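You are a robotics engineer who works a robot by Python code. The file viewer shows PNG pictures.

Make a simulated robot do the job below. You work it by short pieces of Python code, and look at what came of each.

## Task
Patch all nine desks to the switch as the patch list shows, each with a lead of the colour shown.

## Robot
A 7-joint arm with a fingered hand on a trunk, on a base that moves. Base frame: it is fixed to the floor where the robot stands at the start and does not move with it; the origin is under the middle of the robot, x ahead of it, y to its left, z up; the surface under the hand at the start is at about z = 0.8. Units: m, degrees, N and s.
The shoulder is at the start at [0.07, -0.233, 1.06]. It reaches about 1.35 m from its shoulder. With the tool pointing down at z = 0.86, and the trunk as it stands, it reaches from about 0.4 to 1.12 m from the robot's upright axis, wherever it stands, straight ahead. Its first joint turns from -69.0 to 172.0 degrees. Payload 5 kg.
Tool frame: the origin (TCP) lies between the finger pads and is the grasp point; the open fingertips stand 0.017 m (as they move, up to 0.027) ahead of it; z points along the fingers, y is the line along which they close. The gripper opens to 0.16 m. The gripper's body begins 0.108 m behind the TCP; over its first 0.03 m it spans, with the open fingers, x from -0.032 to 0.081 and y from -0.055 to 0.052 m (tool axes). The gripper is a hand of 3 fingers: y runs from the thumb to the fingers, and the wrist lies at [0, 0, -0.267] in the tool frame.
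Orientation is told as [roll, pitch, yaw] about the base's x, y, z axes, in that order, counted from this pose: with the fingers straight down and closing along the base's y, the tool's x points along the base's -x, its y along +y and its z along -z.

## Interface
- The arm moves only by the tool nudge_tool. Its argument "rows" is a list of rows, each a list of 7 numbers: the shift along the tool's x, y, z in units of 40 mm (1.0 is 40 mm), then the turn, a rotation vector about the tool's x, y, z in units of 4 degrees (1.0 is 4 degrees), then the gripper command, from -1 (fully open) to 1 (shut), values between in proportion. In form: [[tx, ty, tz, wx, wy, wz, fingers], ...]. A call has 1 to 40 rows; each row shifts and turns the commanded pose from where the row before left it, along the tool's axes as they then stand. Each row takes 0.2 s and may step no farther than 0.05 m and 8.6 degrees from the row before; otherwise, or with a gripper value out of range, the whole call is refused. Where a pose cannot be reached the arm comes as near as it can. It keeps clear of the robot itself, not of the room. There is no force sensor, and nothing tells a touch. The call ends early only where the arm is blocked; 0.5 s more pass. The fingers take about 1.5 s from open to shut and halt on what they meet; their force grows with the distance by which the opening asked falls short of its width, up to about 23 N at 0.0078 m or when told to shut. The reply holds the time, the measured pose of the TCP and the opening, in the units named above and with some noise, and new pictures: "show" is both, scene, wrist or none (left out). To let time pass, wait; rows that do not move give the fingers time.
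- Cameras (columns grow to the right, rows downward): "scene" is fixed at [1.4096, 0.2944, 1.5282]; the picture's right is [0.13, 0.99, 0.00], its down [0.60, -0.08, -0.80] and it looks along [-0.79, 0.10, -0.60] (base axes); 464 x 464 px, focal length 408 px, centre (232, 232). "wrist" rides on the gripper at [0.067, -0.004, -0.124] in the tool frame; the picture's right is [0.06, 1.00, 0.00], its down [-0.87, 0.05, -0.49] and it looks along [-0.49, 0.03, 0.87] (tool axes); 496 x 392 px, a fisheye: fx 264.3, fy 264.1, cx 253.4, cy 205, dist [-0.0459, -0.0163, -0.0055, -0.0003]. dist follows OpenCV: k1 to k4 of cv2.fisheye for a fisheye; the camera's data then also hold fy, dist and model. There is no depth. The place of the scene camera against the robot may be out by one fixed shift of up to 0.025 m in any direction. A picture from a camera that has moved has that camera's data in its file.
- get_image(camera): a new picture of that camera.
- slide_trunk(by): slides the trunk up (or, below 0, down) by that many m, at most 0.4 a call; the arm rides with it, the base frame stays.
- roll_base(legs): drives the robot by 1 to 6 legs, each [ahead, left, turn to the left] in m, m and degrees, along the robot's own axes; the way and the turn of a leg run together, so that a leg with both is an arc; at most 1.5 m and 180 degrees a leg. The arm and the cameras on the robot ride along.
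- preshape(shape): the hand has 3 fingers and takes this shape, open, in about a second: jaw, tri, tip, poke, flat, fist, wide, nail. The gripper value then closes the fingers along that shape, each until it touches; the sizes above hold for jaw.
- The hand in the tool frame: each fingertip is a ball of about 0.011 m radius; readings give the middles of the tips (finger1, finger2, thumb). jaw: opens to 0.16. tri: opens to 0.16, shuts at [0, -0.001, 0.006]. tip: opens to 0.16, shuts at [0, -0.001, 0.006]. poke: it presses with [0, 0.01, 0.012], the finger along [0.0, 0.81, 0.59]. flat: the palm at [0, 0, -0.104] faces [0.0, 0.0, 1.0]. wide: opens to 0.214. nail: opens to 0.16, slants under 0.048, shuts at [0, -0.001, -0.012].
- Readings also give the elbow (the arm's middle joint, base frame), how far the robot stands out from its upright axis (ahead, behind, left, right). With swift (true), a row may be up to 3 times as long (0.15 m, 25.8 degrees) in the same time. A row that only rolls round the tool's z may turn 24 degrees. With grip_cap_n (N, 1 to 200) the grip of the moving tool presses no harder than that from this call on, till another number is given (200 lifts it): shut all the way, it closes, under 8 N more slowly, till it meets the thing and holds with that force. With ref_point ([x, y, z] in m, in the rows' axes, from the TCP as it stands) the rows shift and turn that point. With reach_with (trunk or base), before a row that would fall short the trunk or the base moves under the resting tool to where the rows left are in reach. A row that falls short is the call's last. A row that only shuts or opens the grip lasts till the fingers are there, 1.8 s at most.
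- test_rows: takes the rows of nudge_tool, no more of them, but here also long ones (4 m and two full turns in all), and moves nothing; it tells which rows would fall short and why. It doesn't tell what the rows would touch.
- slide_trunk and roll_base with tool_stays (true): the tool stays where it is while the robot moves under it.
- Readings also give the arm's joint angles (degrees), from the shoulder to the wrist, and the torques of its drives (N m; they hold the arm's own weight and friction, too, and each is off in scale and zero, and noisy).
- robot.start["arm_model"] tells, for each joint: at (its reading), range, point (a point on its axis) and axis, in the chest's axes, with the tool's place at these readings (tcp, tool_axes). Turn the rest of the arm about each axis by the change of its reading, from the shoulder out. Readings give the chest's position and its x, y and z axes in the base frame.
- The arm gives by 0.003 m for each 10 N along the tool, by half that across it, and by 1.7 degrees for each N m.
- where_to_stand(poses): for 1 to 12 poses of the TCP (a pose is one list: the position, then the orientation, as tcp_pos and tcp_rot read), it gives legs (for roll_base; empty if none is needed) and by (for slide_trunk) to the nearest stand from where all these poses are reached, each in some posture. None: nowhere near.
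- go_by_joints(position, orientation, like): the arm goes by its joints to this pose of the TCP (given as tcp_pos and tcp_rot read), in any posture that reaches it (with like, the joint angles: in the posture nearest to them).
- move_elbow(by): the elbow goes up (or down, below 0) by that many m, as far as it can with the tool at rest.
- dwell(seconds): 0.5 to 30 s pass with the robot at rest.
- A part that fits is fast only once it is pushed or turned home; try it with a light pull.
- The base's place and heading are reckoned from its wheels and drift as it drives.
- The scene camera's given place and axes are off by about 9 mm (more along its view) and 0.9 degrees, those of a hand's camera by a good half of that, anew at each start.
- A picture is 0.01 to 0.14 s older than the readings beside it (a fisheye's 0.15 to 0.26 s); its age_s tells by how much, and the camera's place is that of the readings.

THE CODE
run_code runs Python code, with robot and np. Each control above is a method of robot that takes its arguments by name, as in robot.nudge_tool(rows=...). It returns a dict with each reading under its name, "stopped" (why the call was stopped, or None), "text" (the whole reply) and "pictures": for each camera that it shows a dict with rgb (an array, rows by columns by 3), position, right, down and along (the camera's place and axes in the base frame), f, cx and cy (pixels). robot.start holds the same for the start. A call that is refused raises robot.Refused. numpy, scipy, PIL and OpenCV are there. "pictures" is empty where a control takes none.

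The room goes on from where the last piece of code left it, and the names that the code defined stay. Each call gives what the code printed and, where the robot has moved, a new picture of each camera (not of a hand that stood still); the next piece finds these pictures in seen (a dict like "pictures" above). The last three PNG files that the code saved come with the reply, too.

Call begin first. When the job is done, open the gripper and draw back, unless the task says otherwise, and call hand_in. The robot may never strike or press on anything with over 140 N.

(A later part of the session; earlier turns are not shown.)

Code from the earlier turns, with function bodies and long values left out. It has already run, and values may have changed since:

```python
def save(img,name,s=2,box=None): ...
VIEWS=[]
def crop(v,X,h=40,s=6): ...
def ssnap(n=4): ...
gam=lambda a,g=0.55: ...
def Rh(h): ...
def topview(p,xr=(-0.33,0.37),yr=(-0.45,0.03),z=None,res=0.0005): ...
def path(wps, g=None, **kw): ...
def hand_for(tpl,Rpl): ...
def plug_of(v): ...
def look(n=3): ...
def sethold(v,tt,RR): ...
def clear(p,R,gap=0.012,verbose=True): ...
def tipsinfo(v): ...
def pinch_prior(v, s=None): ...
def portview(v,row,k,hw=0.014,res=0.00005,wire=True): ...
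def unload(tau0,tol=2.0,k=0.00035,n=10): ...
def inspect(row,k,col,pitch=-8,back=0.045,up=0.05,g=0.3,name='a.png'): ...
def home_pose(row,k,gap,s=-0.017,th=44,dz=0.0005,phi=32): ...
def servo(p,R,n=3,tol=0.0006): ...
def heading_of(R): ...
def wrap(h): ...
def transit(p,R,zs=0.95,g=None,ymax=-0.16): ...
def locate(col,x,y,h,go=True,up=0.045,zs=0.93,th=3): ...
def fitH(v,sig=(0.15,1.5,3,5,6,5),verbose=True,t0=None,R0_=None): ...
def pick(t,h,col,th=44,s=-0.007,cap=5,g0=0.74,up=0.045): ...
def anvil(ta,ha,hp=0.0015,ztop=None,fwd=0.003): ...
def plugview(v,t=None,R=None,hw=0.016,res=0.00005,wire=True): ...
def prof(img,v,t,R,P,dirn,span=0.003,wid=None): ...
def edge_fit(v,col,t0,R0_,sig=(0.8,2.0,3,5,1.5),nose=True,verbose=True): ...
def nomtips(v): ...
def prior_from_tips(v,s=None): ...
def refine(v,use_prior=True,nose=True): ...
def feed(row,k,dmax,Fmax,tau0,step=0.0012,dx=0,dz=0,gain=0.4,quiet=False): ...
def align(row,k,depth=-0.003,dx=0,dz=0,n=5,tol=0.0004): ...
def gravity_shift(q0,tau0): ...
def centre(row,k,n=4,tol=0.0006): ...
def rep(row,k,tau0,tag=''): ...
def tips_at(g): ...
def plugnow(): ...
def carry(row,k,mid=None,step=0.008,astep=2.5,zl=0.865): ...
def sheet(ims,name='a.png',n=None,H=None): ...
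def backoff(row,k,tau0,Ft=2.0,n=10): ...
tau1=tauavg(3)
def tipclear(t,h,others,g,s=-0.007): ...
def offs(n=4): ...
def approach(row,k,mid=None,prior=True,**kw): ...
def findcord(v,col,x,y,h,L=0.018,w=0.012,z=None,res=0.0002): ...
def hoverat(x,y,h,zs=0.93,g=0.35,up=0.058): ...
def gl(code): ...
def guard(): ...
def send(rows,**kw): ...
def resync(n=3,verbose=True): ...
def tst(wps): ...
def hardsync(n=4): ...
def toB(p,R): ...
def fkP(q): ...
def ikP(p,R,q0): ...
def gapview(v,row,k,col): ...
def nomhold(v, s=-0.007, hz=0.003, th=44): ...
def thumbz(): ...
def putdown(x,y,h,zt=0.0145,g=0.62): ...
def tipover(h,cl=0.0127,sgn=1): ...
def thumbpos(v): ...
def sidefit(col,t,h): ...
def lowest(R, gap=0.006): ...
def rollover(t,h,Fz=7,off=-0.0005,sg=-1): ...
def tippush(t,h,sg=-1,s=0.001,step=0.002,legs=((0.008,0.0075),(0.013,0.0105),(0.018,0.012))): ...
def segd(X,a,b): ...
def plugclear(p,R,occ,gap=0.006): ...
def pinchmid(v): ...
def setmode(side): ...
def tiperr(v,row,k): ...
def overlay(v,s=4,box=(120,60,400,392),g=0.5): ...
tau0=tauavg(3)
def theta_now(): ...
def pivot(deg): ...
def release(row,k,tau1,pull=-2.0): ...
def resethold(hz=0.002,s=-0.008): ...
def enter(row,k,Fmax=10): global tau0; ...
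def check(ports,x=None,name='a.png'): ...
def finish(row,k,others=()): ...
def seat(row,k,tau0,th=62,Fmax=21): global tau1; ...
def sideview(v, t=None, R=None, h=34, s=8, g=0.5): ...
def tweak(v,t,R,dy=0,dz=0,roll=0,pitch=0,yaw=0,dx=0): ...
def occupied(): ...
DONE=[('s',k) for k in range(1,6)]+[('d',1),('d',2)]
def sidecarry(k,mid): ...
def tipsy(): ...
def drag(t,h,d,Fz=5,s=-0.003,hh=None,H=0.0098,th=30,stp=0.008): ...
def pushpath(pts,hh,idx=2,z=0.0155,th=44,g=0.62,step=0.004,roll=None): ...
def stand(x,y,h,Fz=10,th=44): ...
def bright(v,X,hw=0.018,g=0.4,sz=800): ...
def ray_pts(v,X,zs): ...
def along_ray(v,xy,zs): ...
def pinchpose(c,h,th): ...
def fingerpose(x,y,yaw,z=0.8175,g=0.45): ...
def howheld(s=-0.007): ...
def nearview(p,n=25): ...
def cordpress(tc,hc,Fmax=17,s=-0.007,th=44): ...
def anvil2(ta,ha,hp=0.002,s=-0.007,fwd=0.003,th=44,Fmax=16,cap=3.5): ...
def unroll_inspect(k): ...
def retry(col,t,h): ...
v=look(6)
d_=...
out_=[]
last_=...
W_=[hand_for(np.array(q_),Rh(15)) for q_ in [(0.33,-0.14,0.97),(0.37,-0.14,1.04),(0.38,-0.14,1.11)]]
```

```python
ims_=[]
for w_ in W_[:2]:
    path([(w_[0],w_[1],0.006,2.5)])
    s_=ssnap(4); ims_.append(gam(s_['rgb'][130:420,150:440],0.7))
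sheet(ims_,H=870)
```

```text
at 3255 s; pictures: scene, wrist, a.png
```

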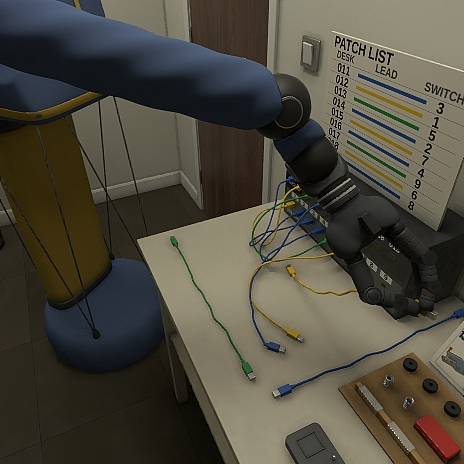

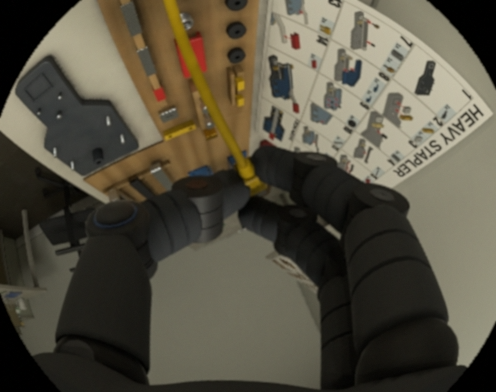

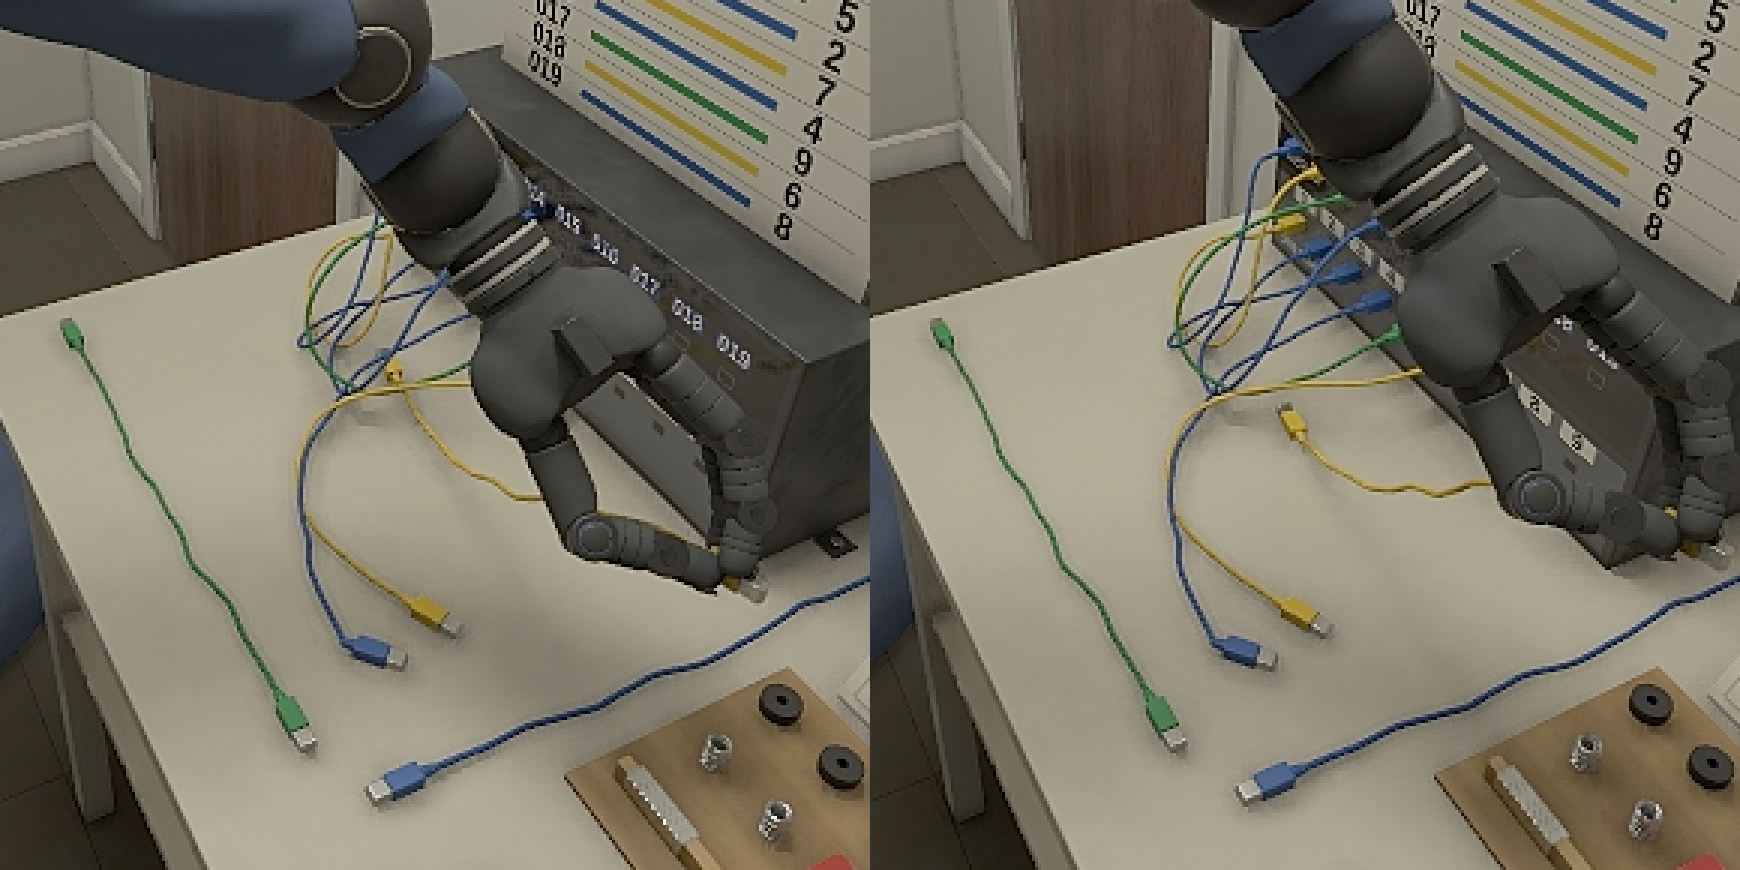

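```python
W_=[hand_for(np.array(q_),Rh(15)) for q_ in [(0.40,-0.13,1.10),(0.42,-0.12,1.14)]]
tst(W_)
ims_=[]
for w_ in W_:
    path([(w_[0],w_[1],0.006,2.5)])
    s_=ssnap(4); ims_.append(gam(s_['rgb'][130:420,170:460],0.7))
sheet(ims_,H=870)
save(gam(topview(s_,res=0.0007),0.7),'b.png',1)
```

```text
3 every row is in reach
fingertips at the last pose, as now bent (base frame): [[1.024, 0.659, 1.141], [1.047, 0.652, 1.159], [1.04, 0.639, 1.143]]
at 3260 s; pictures: scene, wrist, a.png, b.png
```

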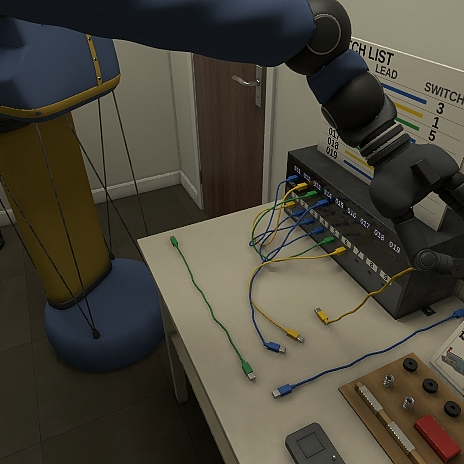

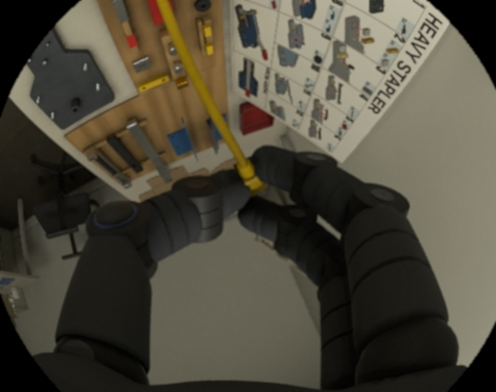

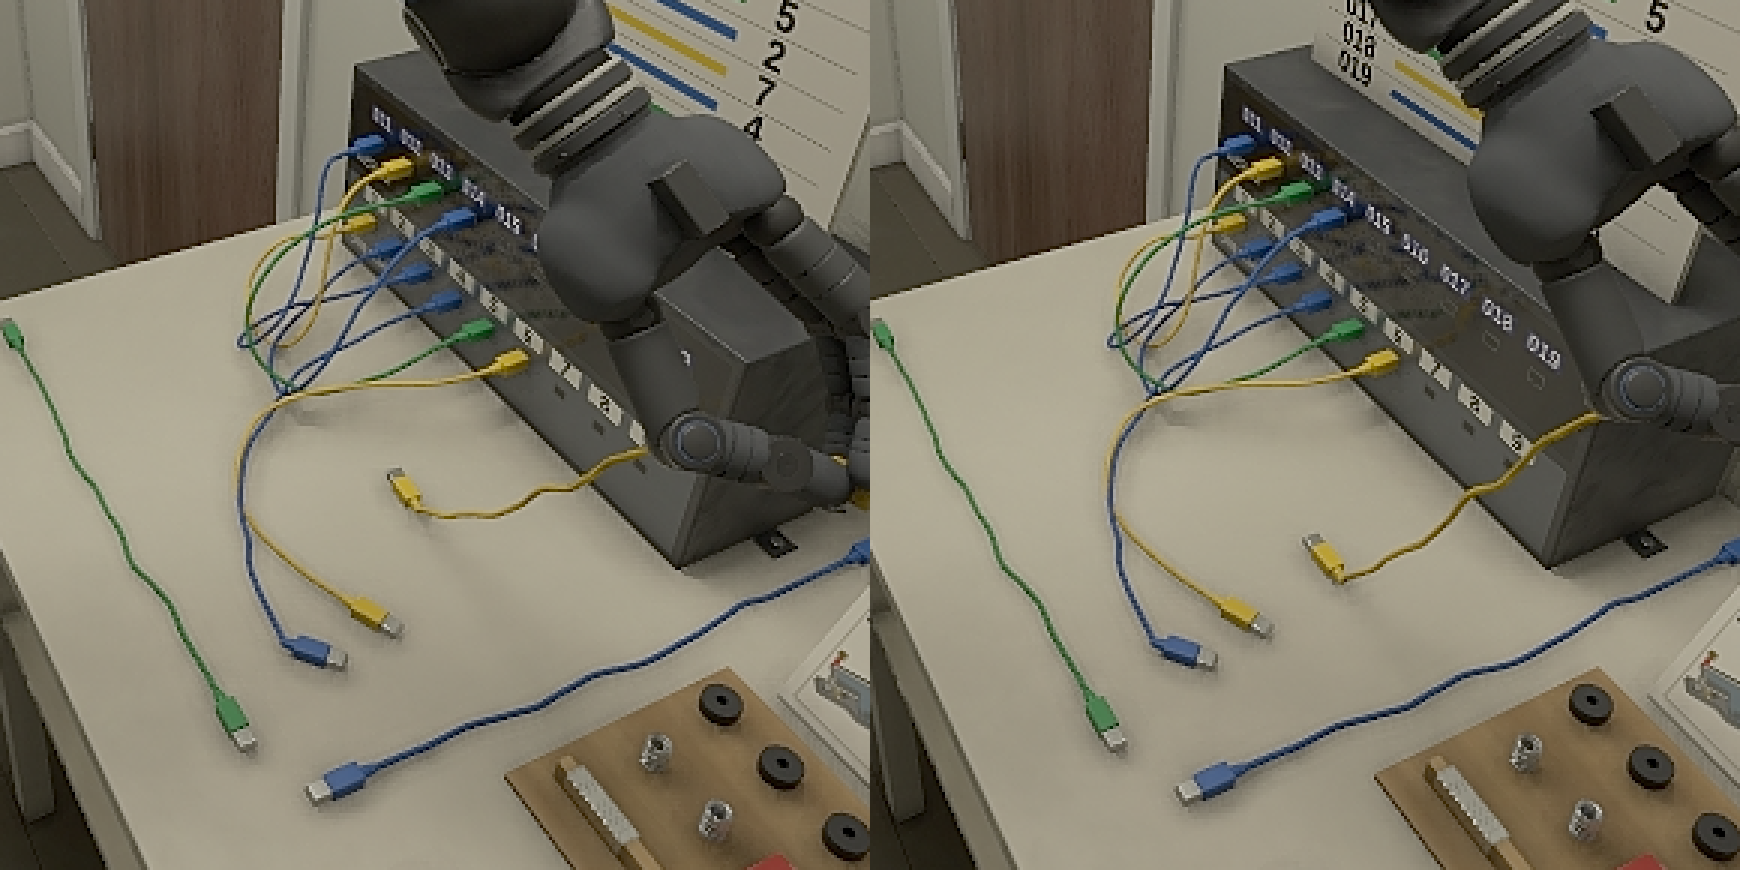

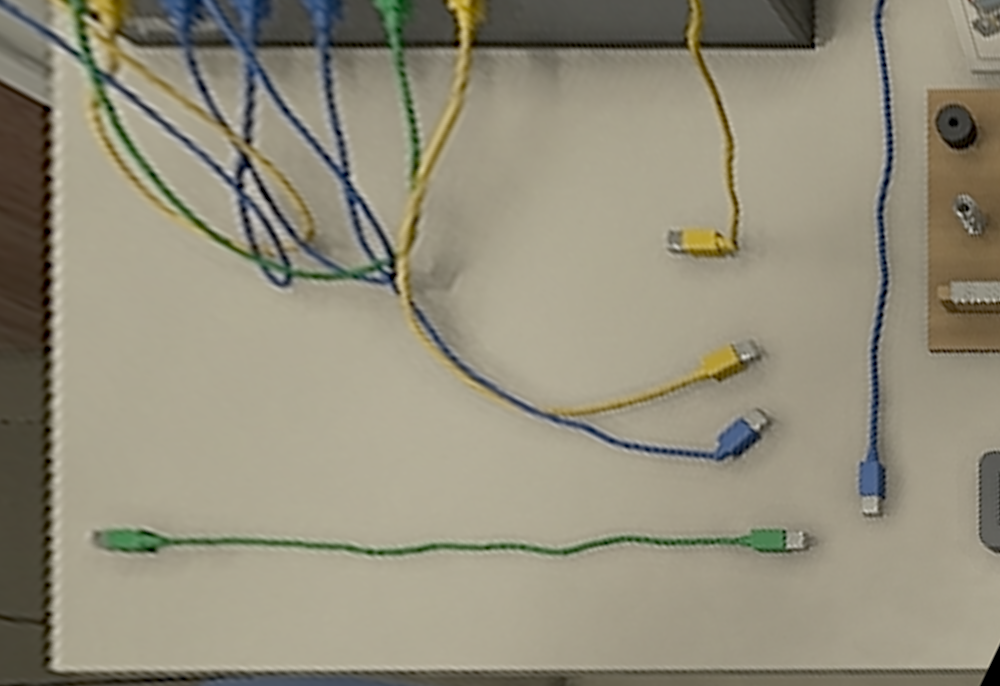

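```python
W_=[hand_for(np.array(q_),Rh(h_)) for q_,h_ in [((0.40,-0.11,1.175),15),((0.36,-0.20,1.175),15),((0.28,-0.265,1.175),15),((0.19,-0.27,1.175),15)]]
tst(W_)
ims_=[]
for i_,w_ in enumerate(W_):
    path([(w_[0],w_[1],0.008,2.5)])
    s_=ssnap(3); ims_.append(gam(topview(s_,xr=(-0.05,0.35),yr=(-0.33,0.0),res=0.0007),0.7))
sheet(ims_)
```

```text
8 every row is in reach
fingertips at the last pose, as now bent (base frame): [[0.854, 0.442, 1.177], [0.878, 0.434, 1.194], [0.87, 0.422, 1.179]]
at 3271 s; pictures: scene, wrist, a.png
```

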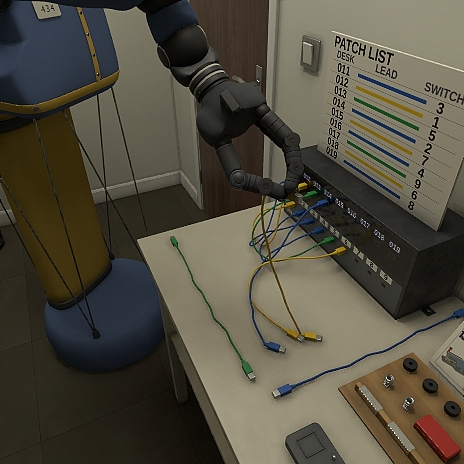

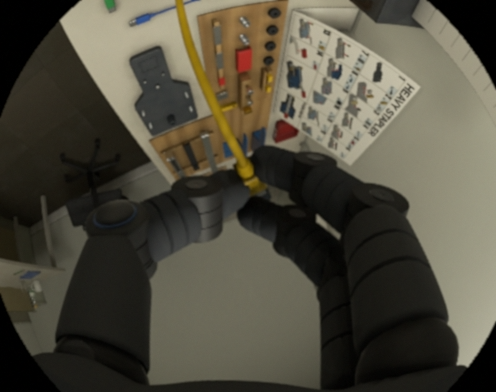

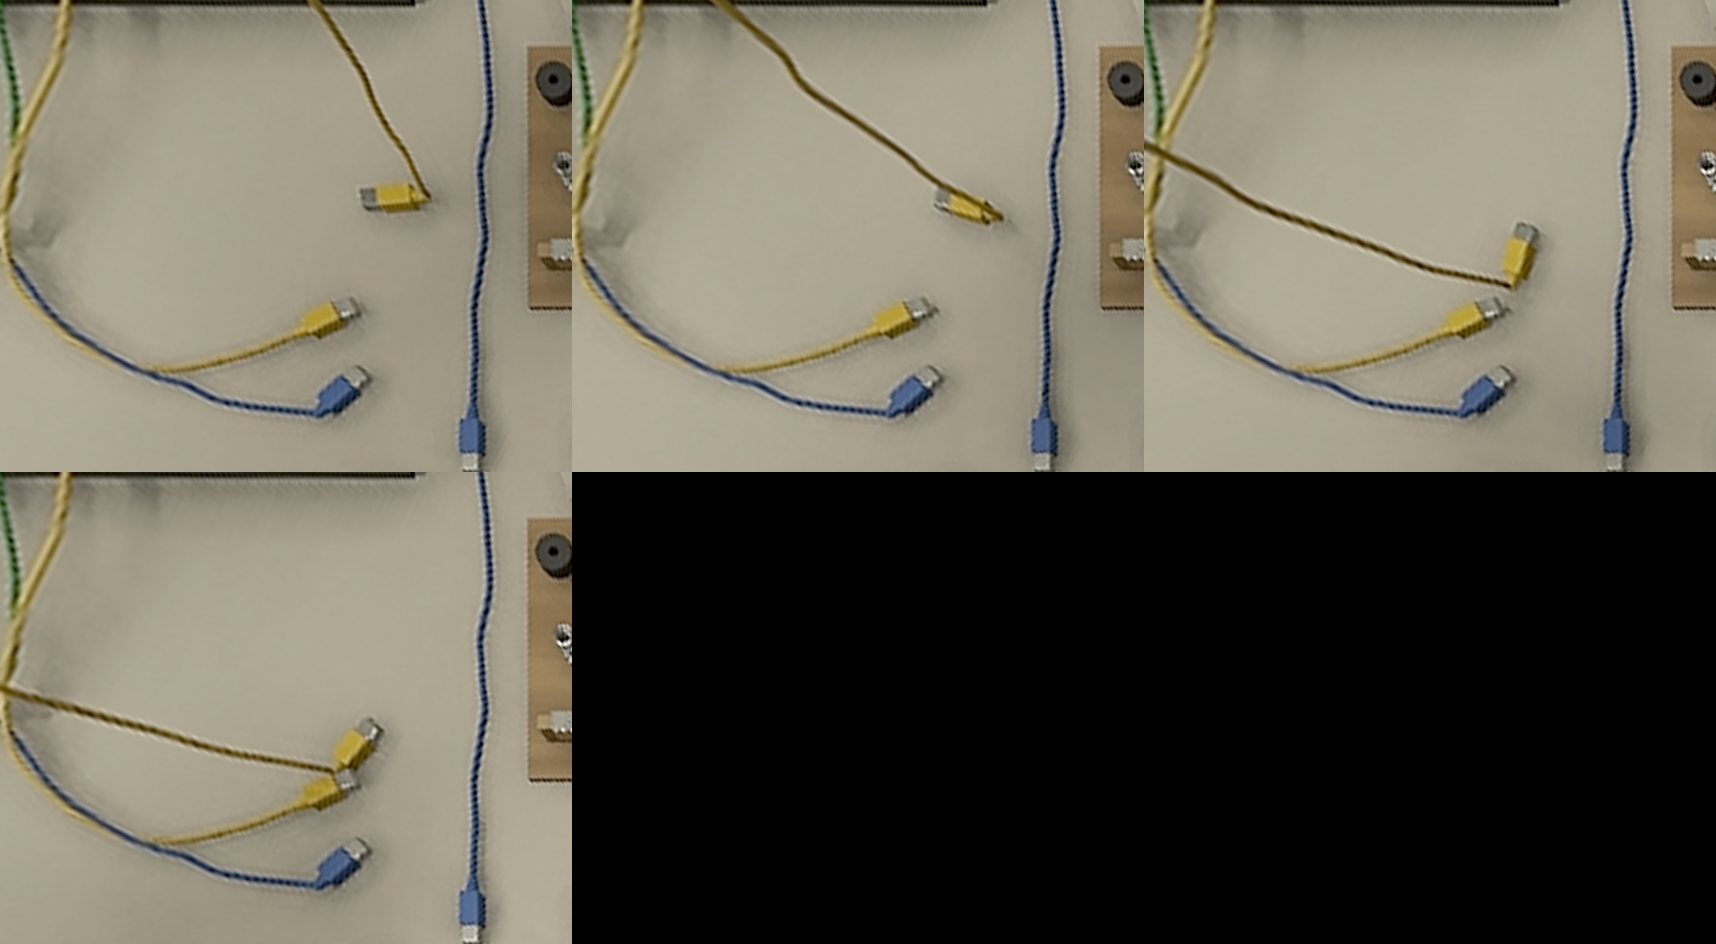

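```python
W_=[hand_for(np.array(q_),Rh(h_)) for q_,h_ in [((0.20,-0.18,1.178),15),((0.235,-0.12,1.183),15),((0.245,-0.075,1.183),15),((0.17,-0.10,1.178),15),((0.115,-0.14,1.175),15)]]
tst(W_)
ims_=[]
for i_,w_ in enumerate(W_):
    path([(w_[0],w_[1],0.008,2.5)])
    s_=ssnap(3); ims_.append(gam(topview(s_,xr=(-0.05,0.35),yr=(-0.33,0.0),res=0.0007),0.7))
sheet(ims_)
```

```text
9 every row is in reach
fingertips at the last pose, as now bent (base frame): [[0.741, 0.541, 1.176], [0.764, 0.533, 1.194], [0.757, 0.521, 1.178]]
at 3284 s; pictures: scene, wrist, a.png
```

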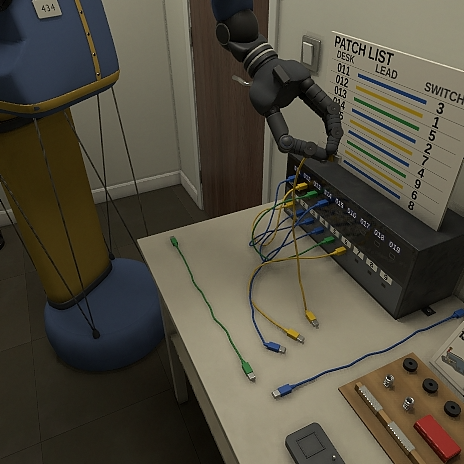

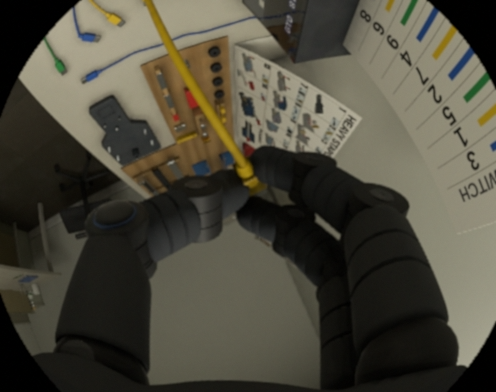

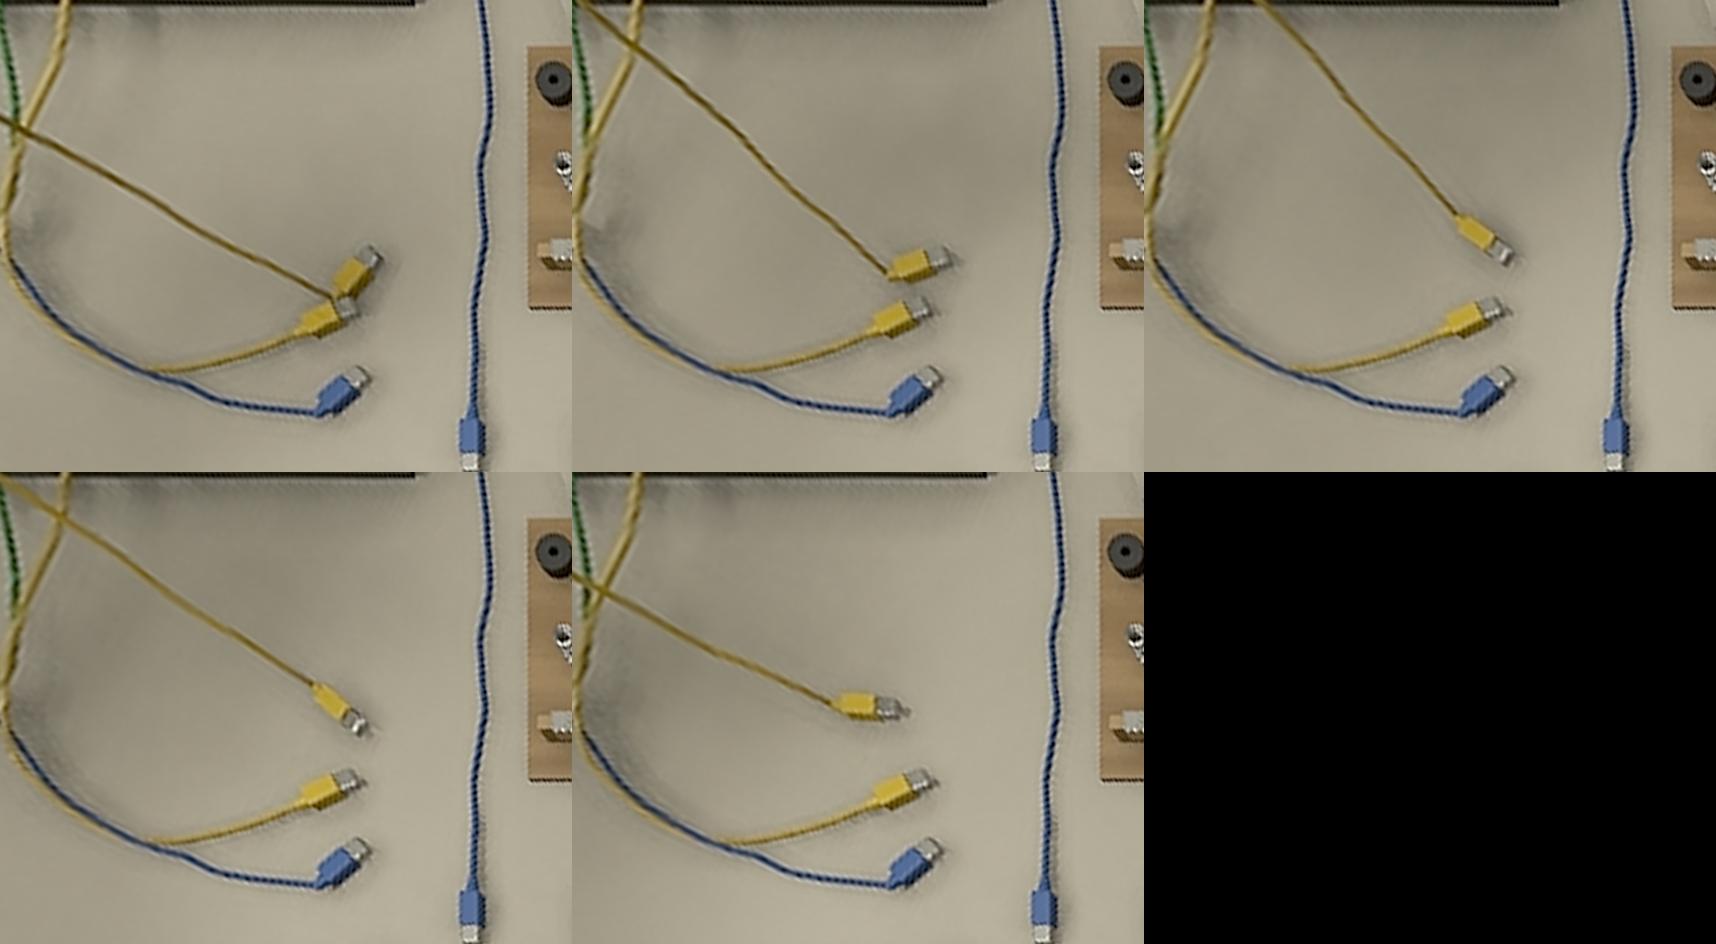

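```python
w_=hand_for(np.array((0.085,-0.16,1.15)),Rh(15)); path([(w_[0],w_[1],0.008,2.5)])
s_=ssnap(16); v=look(10)
X_=np.array([0.16,-0.2,0.806])
sheet([gam(crop(s_,X_,45,10),0.7),gam(crop(v,X_,45,10),0.7)],H=900)
```

```text
at 3286 s; pictures: scene, wrist, a.png
```

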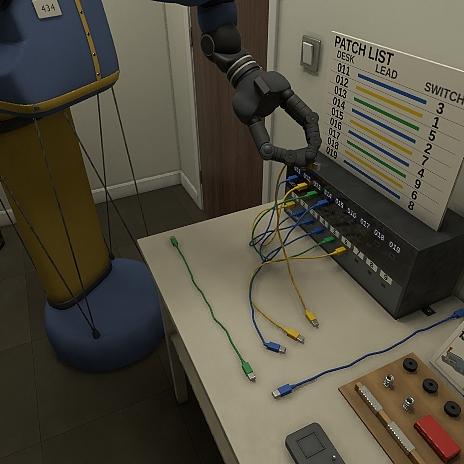

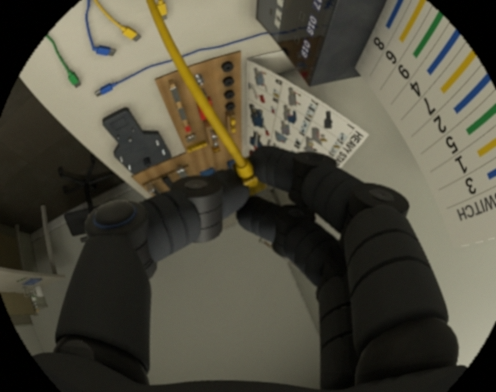

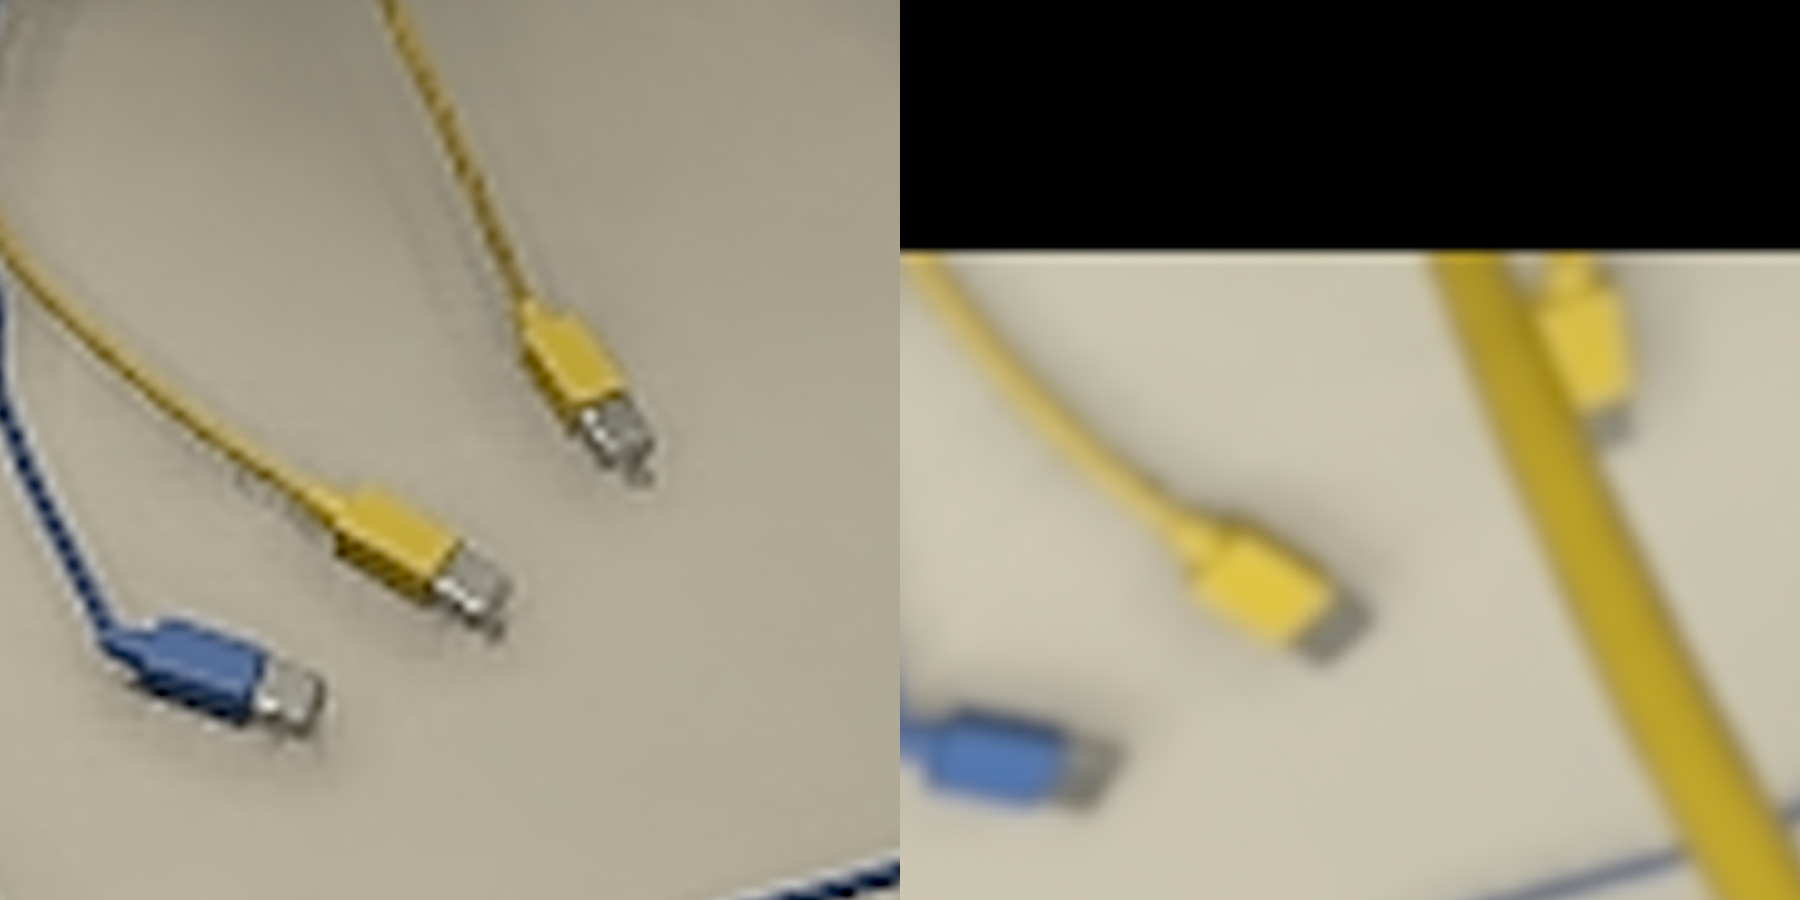

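```python
w_=hand_for(np.array((0.03,-0.19,1.05)),Rh(45)); path([(w_[0],w_[1],0.008,2.5)])
resync()
v=sidecarry(5,[(0.01,-0.19,1.0,68,35),(0.0,-0.16,0.968,90,75)])
```

```text
resync [-3.7  0.   1.2] [-0.07 -0.    0.09]
[(np.float64(23.1), 'tpip', 'scord', 5), (np.float64(28.2), 'tpip', 'scord', 6)]
resync [ 0.9  0.1 -0.4] [ 0.06  0.53 -0.27]
aligned 9 [-0.24 -0.62  0.05] [ 0.2 -0.3  0.4]
9 [-0.3 -3.6  0.1]
at 3310 s; pictures: scene, wrist, a.png
```

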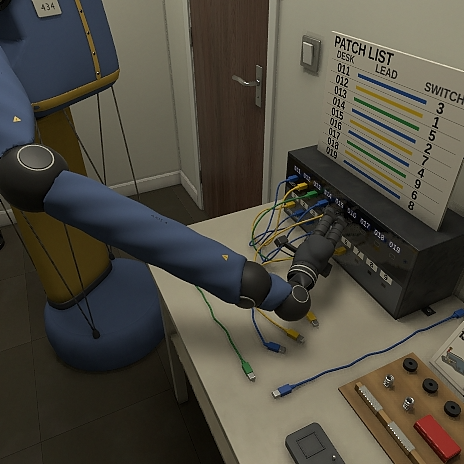

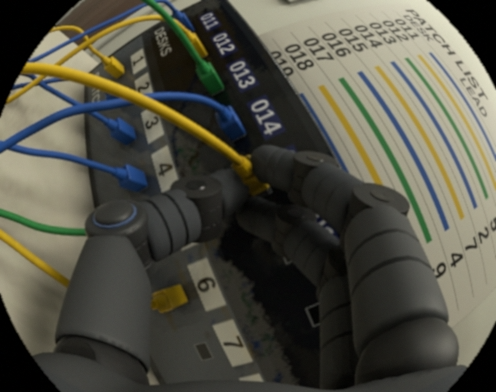

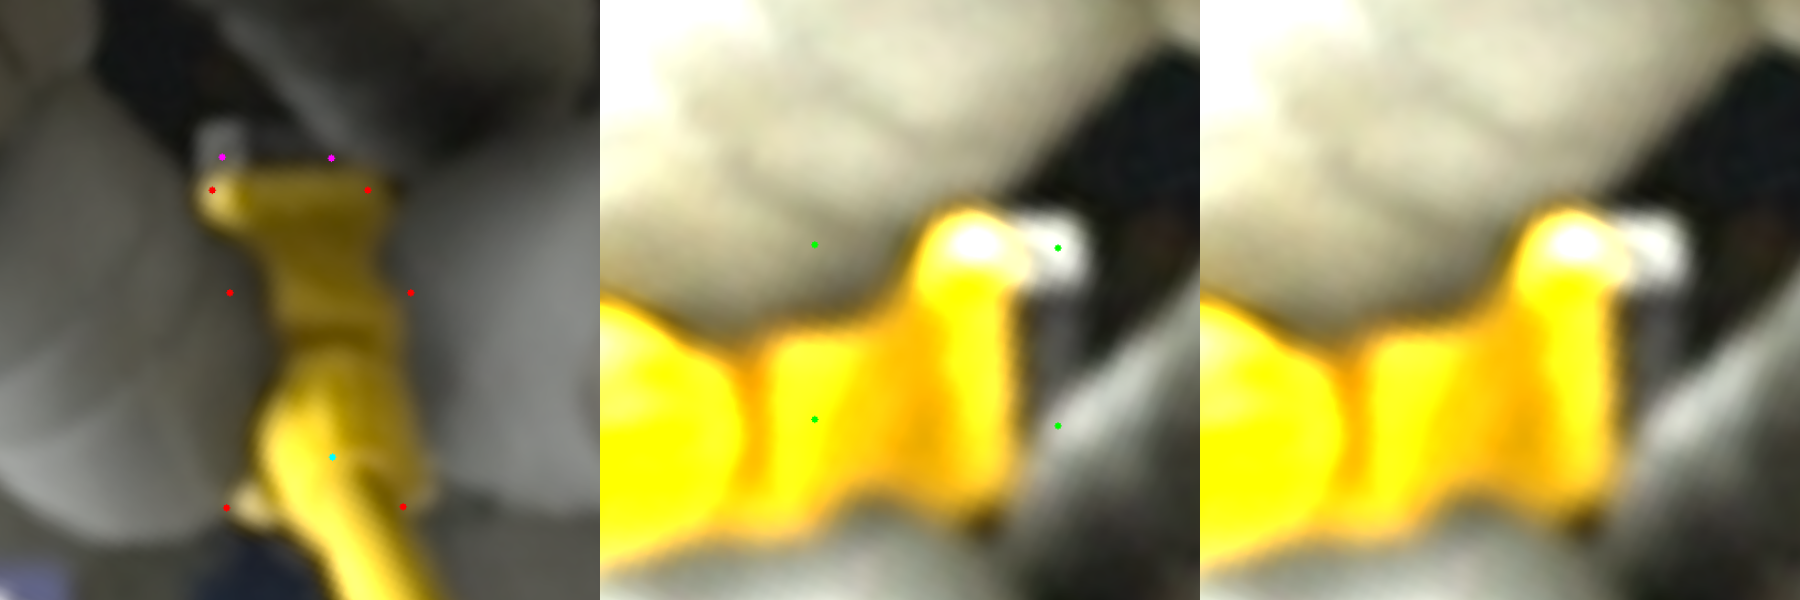

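```python
tipsinfo(v)
t0_,R0n_=plug_of(v)
o=edge_fit(v,'Y',t0_,R0n_,nose=False)
o2_=edge_fit(v,'Y',o[0],o[1],nose=False)
sheet([sideview(v),sideview(v,o[0],o[1]),sideview(v,o2_[0],o2_[1])],H=600)
```

```text
tips in plug frame [[-6.8, 10.7, 1.2], [7.9, -9.4, 19.4], [-5.1, -15.4, 2.7]] gap 0.0008
edge fit [-0.84  0.06 -0.24 -6.23  0.65] tip shift [-0.15 -0.56  2.71] fr0.1 fr0.1 fr-0.0 fr-0.1 re-0.1 re-0.1 re-0.0 re0.2 re-0.1 re-0.1
edge fit [ 0.78 -1.17 -0.93 -8.17 -0.37] tip shift [-0.25  0.65  2.3 ] fr0.1 fr0.1 fr0.0 fr-0.1 re-0.1 re0.1 re-0.1 re0.0 re0.4 re-0.2
at 3310 s; pictures: a.png
```

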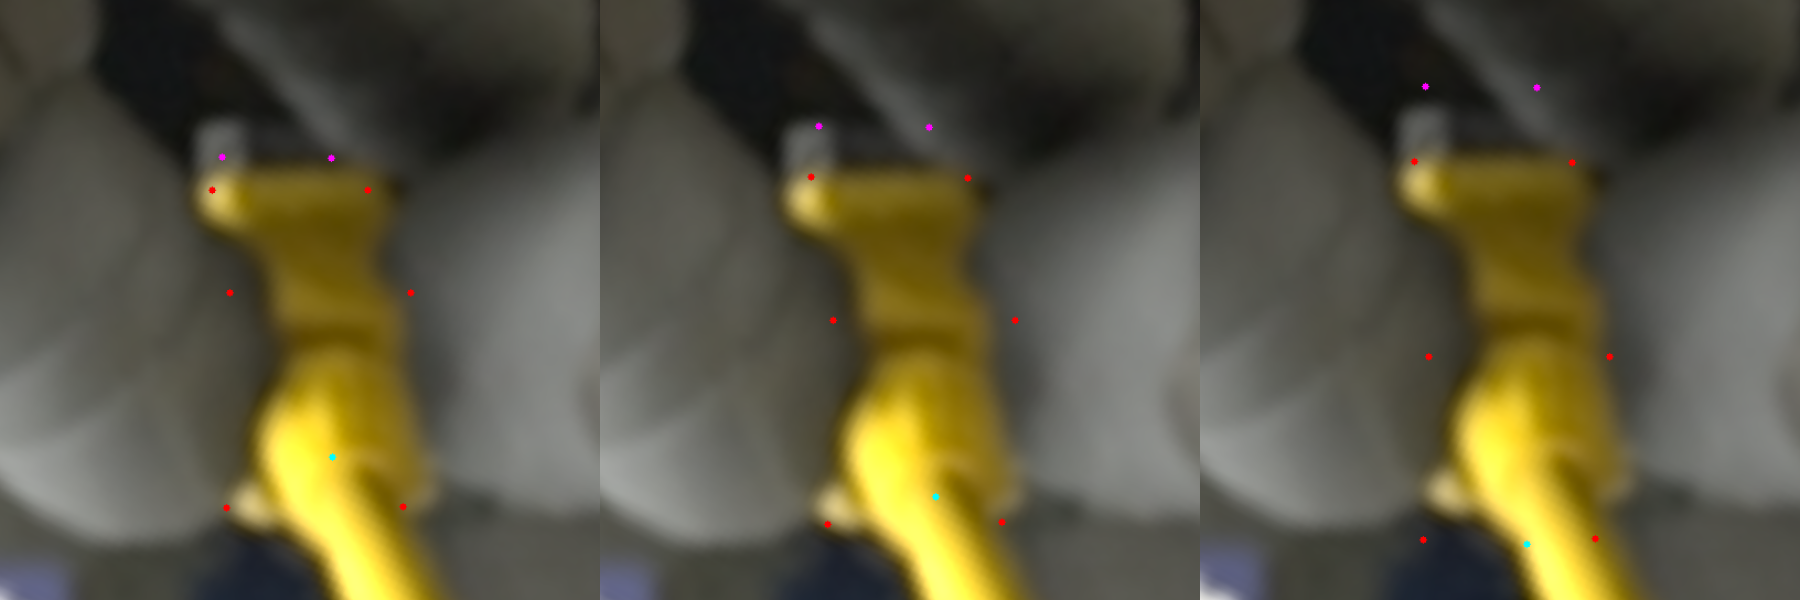

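```python
sethold(v,o[0],o[1])
align('d',5)
v=look(16); print(np.round(tiperr(v,'d',5)[0]*1000,1))
sheet([sideview(v),portview(v,'d',5)],'b.png',H=500)
e=enter('d',5)
```

```text
aligned 7 [ 0.22 -1.3  -0.22] [-0.1  0.4 -0.2]
[ 0.3 -4.3 -0.2]
feed (0.3 -4.3 -0.2|-0 0 0) (-0.4 -3.1 0.2|-0 0 -0) (0.4 -1.8 0.4|0 0 -0) (0.4 -0.9 0.5|0 0 -0) (-0.1 0.1 -0.4|-0 0 0) (-0.2 1.4 0.1|0 2 -0) (-0.7 2.5 -0.1|0 3 -1) (-0.5 3.3 0.0|0 5 -1) (-0.4 3.8 0.1|1 6 -1) (-0.4 4.6 0.2|0 9 -1) (-0.2 4.9 0.8|2 10 1)
depth 4.9 theta 44.9
at 3332 s; pictures: scene, wrist, b.png, a.png
```

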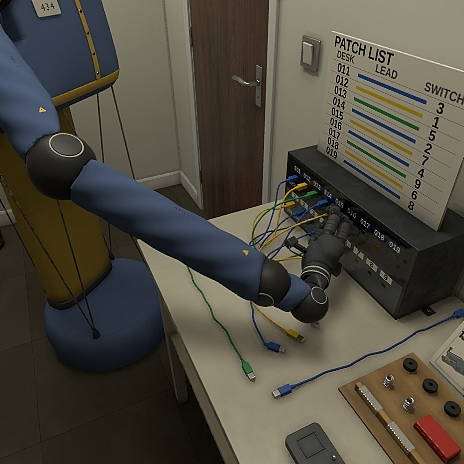

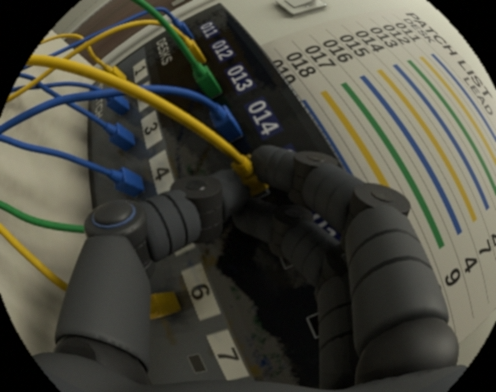

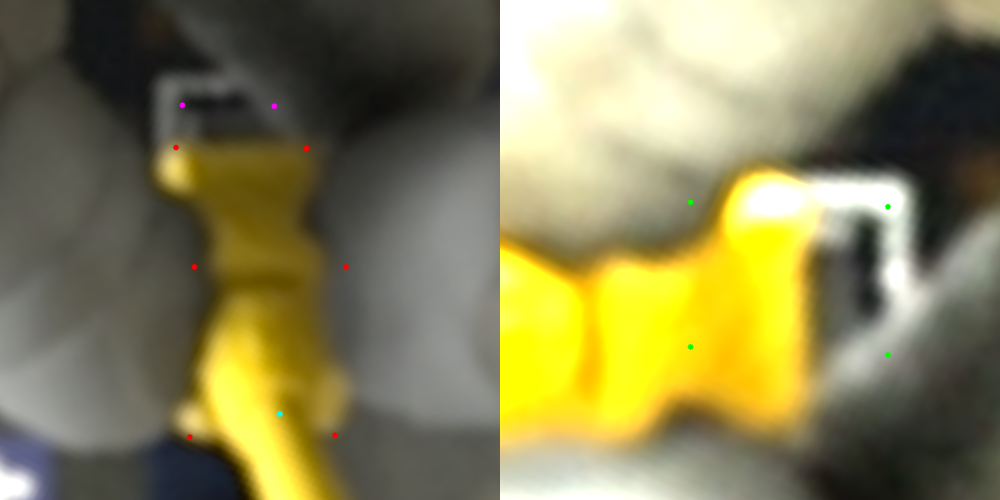

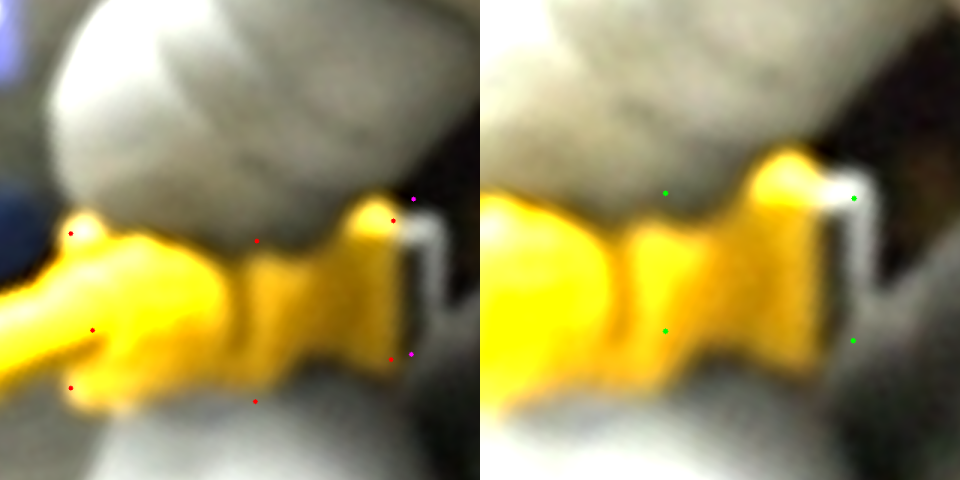

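```python
tipsy()
e=seat('d',5,tau0,th=70); print(e)
tipsy()
v=look(10); sheet([sideview(v),portview(v,'d',5)],H=500)
```

```text
tip centres y [-27.1 -11.4 -24.1] nail y [-18.6  -3.  -15.7]
backoff F [-1.6  0.2  0.7]
centred 8 [-0.4  4.7  0.2]
feed (-0.3 4.7 0.2|0 -0 -0) (-0.4 5.3 0.3|-1 2 1) (0.5 5.6 0.1|-1 4 -0) (0.1 6.1 0.3|-2 4 1) (0.7 6.4 0.1|-0 6 -0) (1.1 6.9 -0.1|-0 8 -1) (1.4 8.1 -0.2|-1 10 -1) (1.3 8.3 0.1|-1 10 0) (1.7 9.0 -0.2|-0 14 -1) (1.5 9.3 -0.0|-1 14 -0) (1.4 12.3 0.1|-2 10 1) (1.3 12.6 0.0|-3 12 -0) (1.7 12.9 -0.1|-1 15 -2) (1.9 13.2 0.1|1 17 -0) (1.9 13.2 0.1|0 18 0) (2.0 13.5 0.2|1 24 -1)
[0.002  0.0135 0.0002]
tip centres y [-18.6 -13.  -16.4] nail y [-7.3 -1.8 -5.1]
at 3363 s; pictures: scene, wrist, b.png, a.png
```

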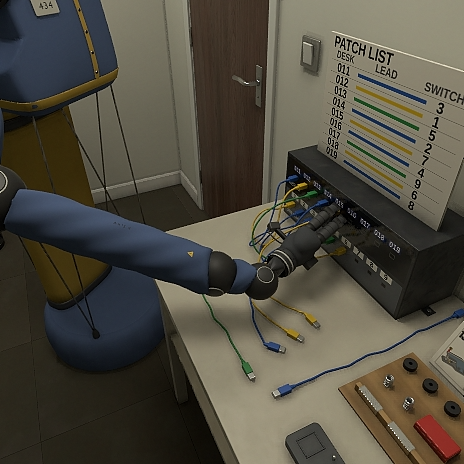

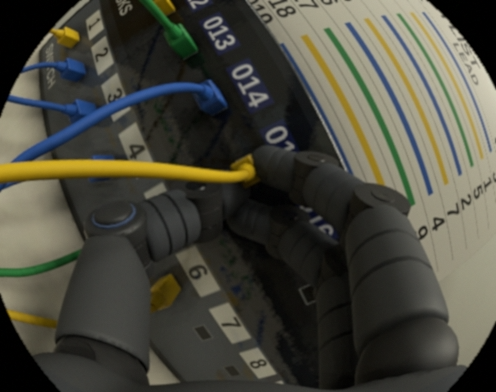

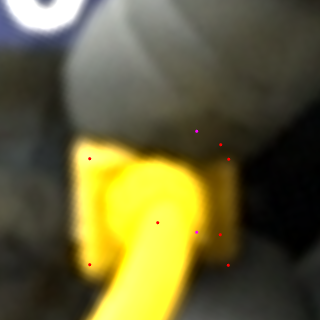

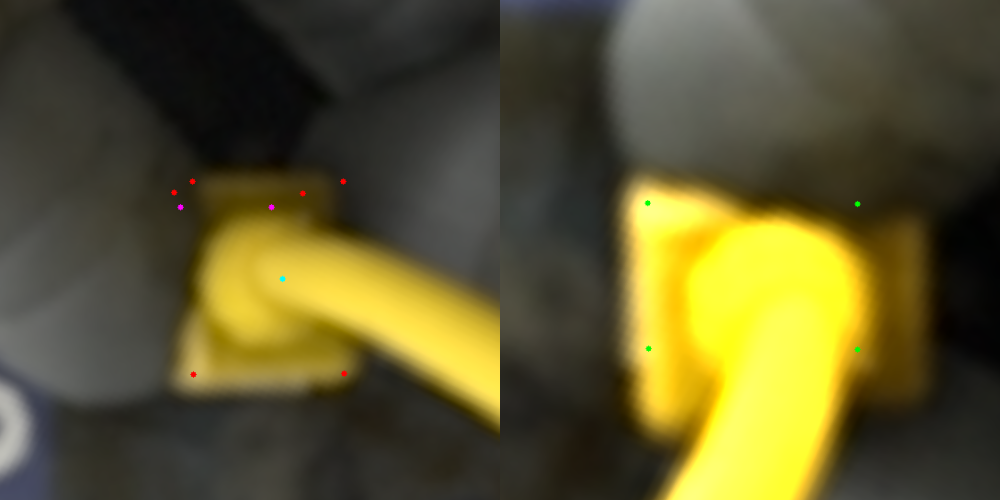

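```python
release('d',5,tau1,pull=-3)
unroll_inspect(5)
DONE.append(('d',5)); print(DONE)
s_=ssnap(6); save(gam(topview(s_,res=0.0007),0.7),'b.png',1)
```

```text
pull (2.0 13.5 0.2|1 25 -1) (1.9 13.3 0.0|-2 16 1) (1.6 13.0 -0.1|-3 10 0) (0.9 12.9 0.2|-5 7 2) (0.6 12.7 0.3|-5 3 3) (0.2 12.5 0.4|-5 1 4) (0.0 12.4 0.5|-5 -0 3) (0.1 12.0 0.4|-4 -3 3)
resync [-1.4 -0.8 -0.2] [-0.12 -0.28  0.01]
hand fit [ 1.07  0.47  0.02 -0.17 -0.21 -0.33  0.52 -0.02] rms 0.18 tip shift [1.07 0.33 0.11]
d 5 nf 6 gap mm -0.1
[('s', 1), ('s', 2), ('s', 3), ('s', 4), ('s', 5), ('d', 1), ('d', 2), ('d', 3), ('d', 4), ('s', 6), ('d', 5)]
at 3397 s; pictures: scene, wrist, a.png, b.png
```

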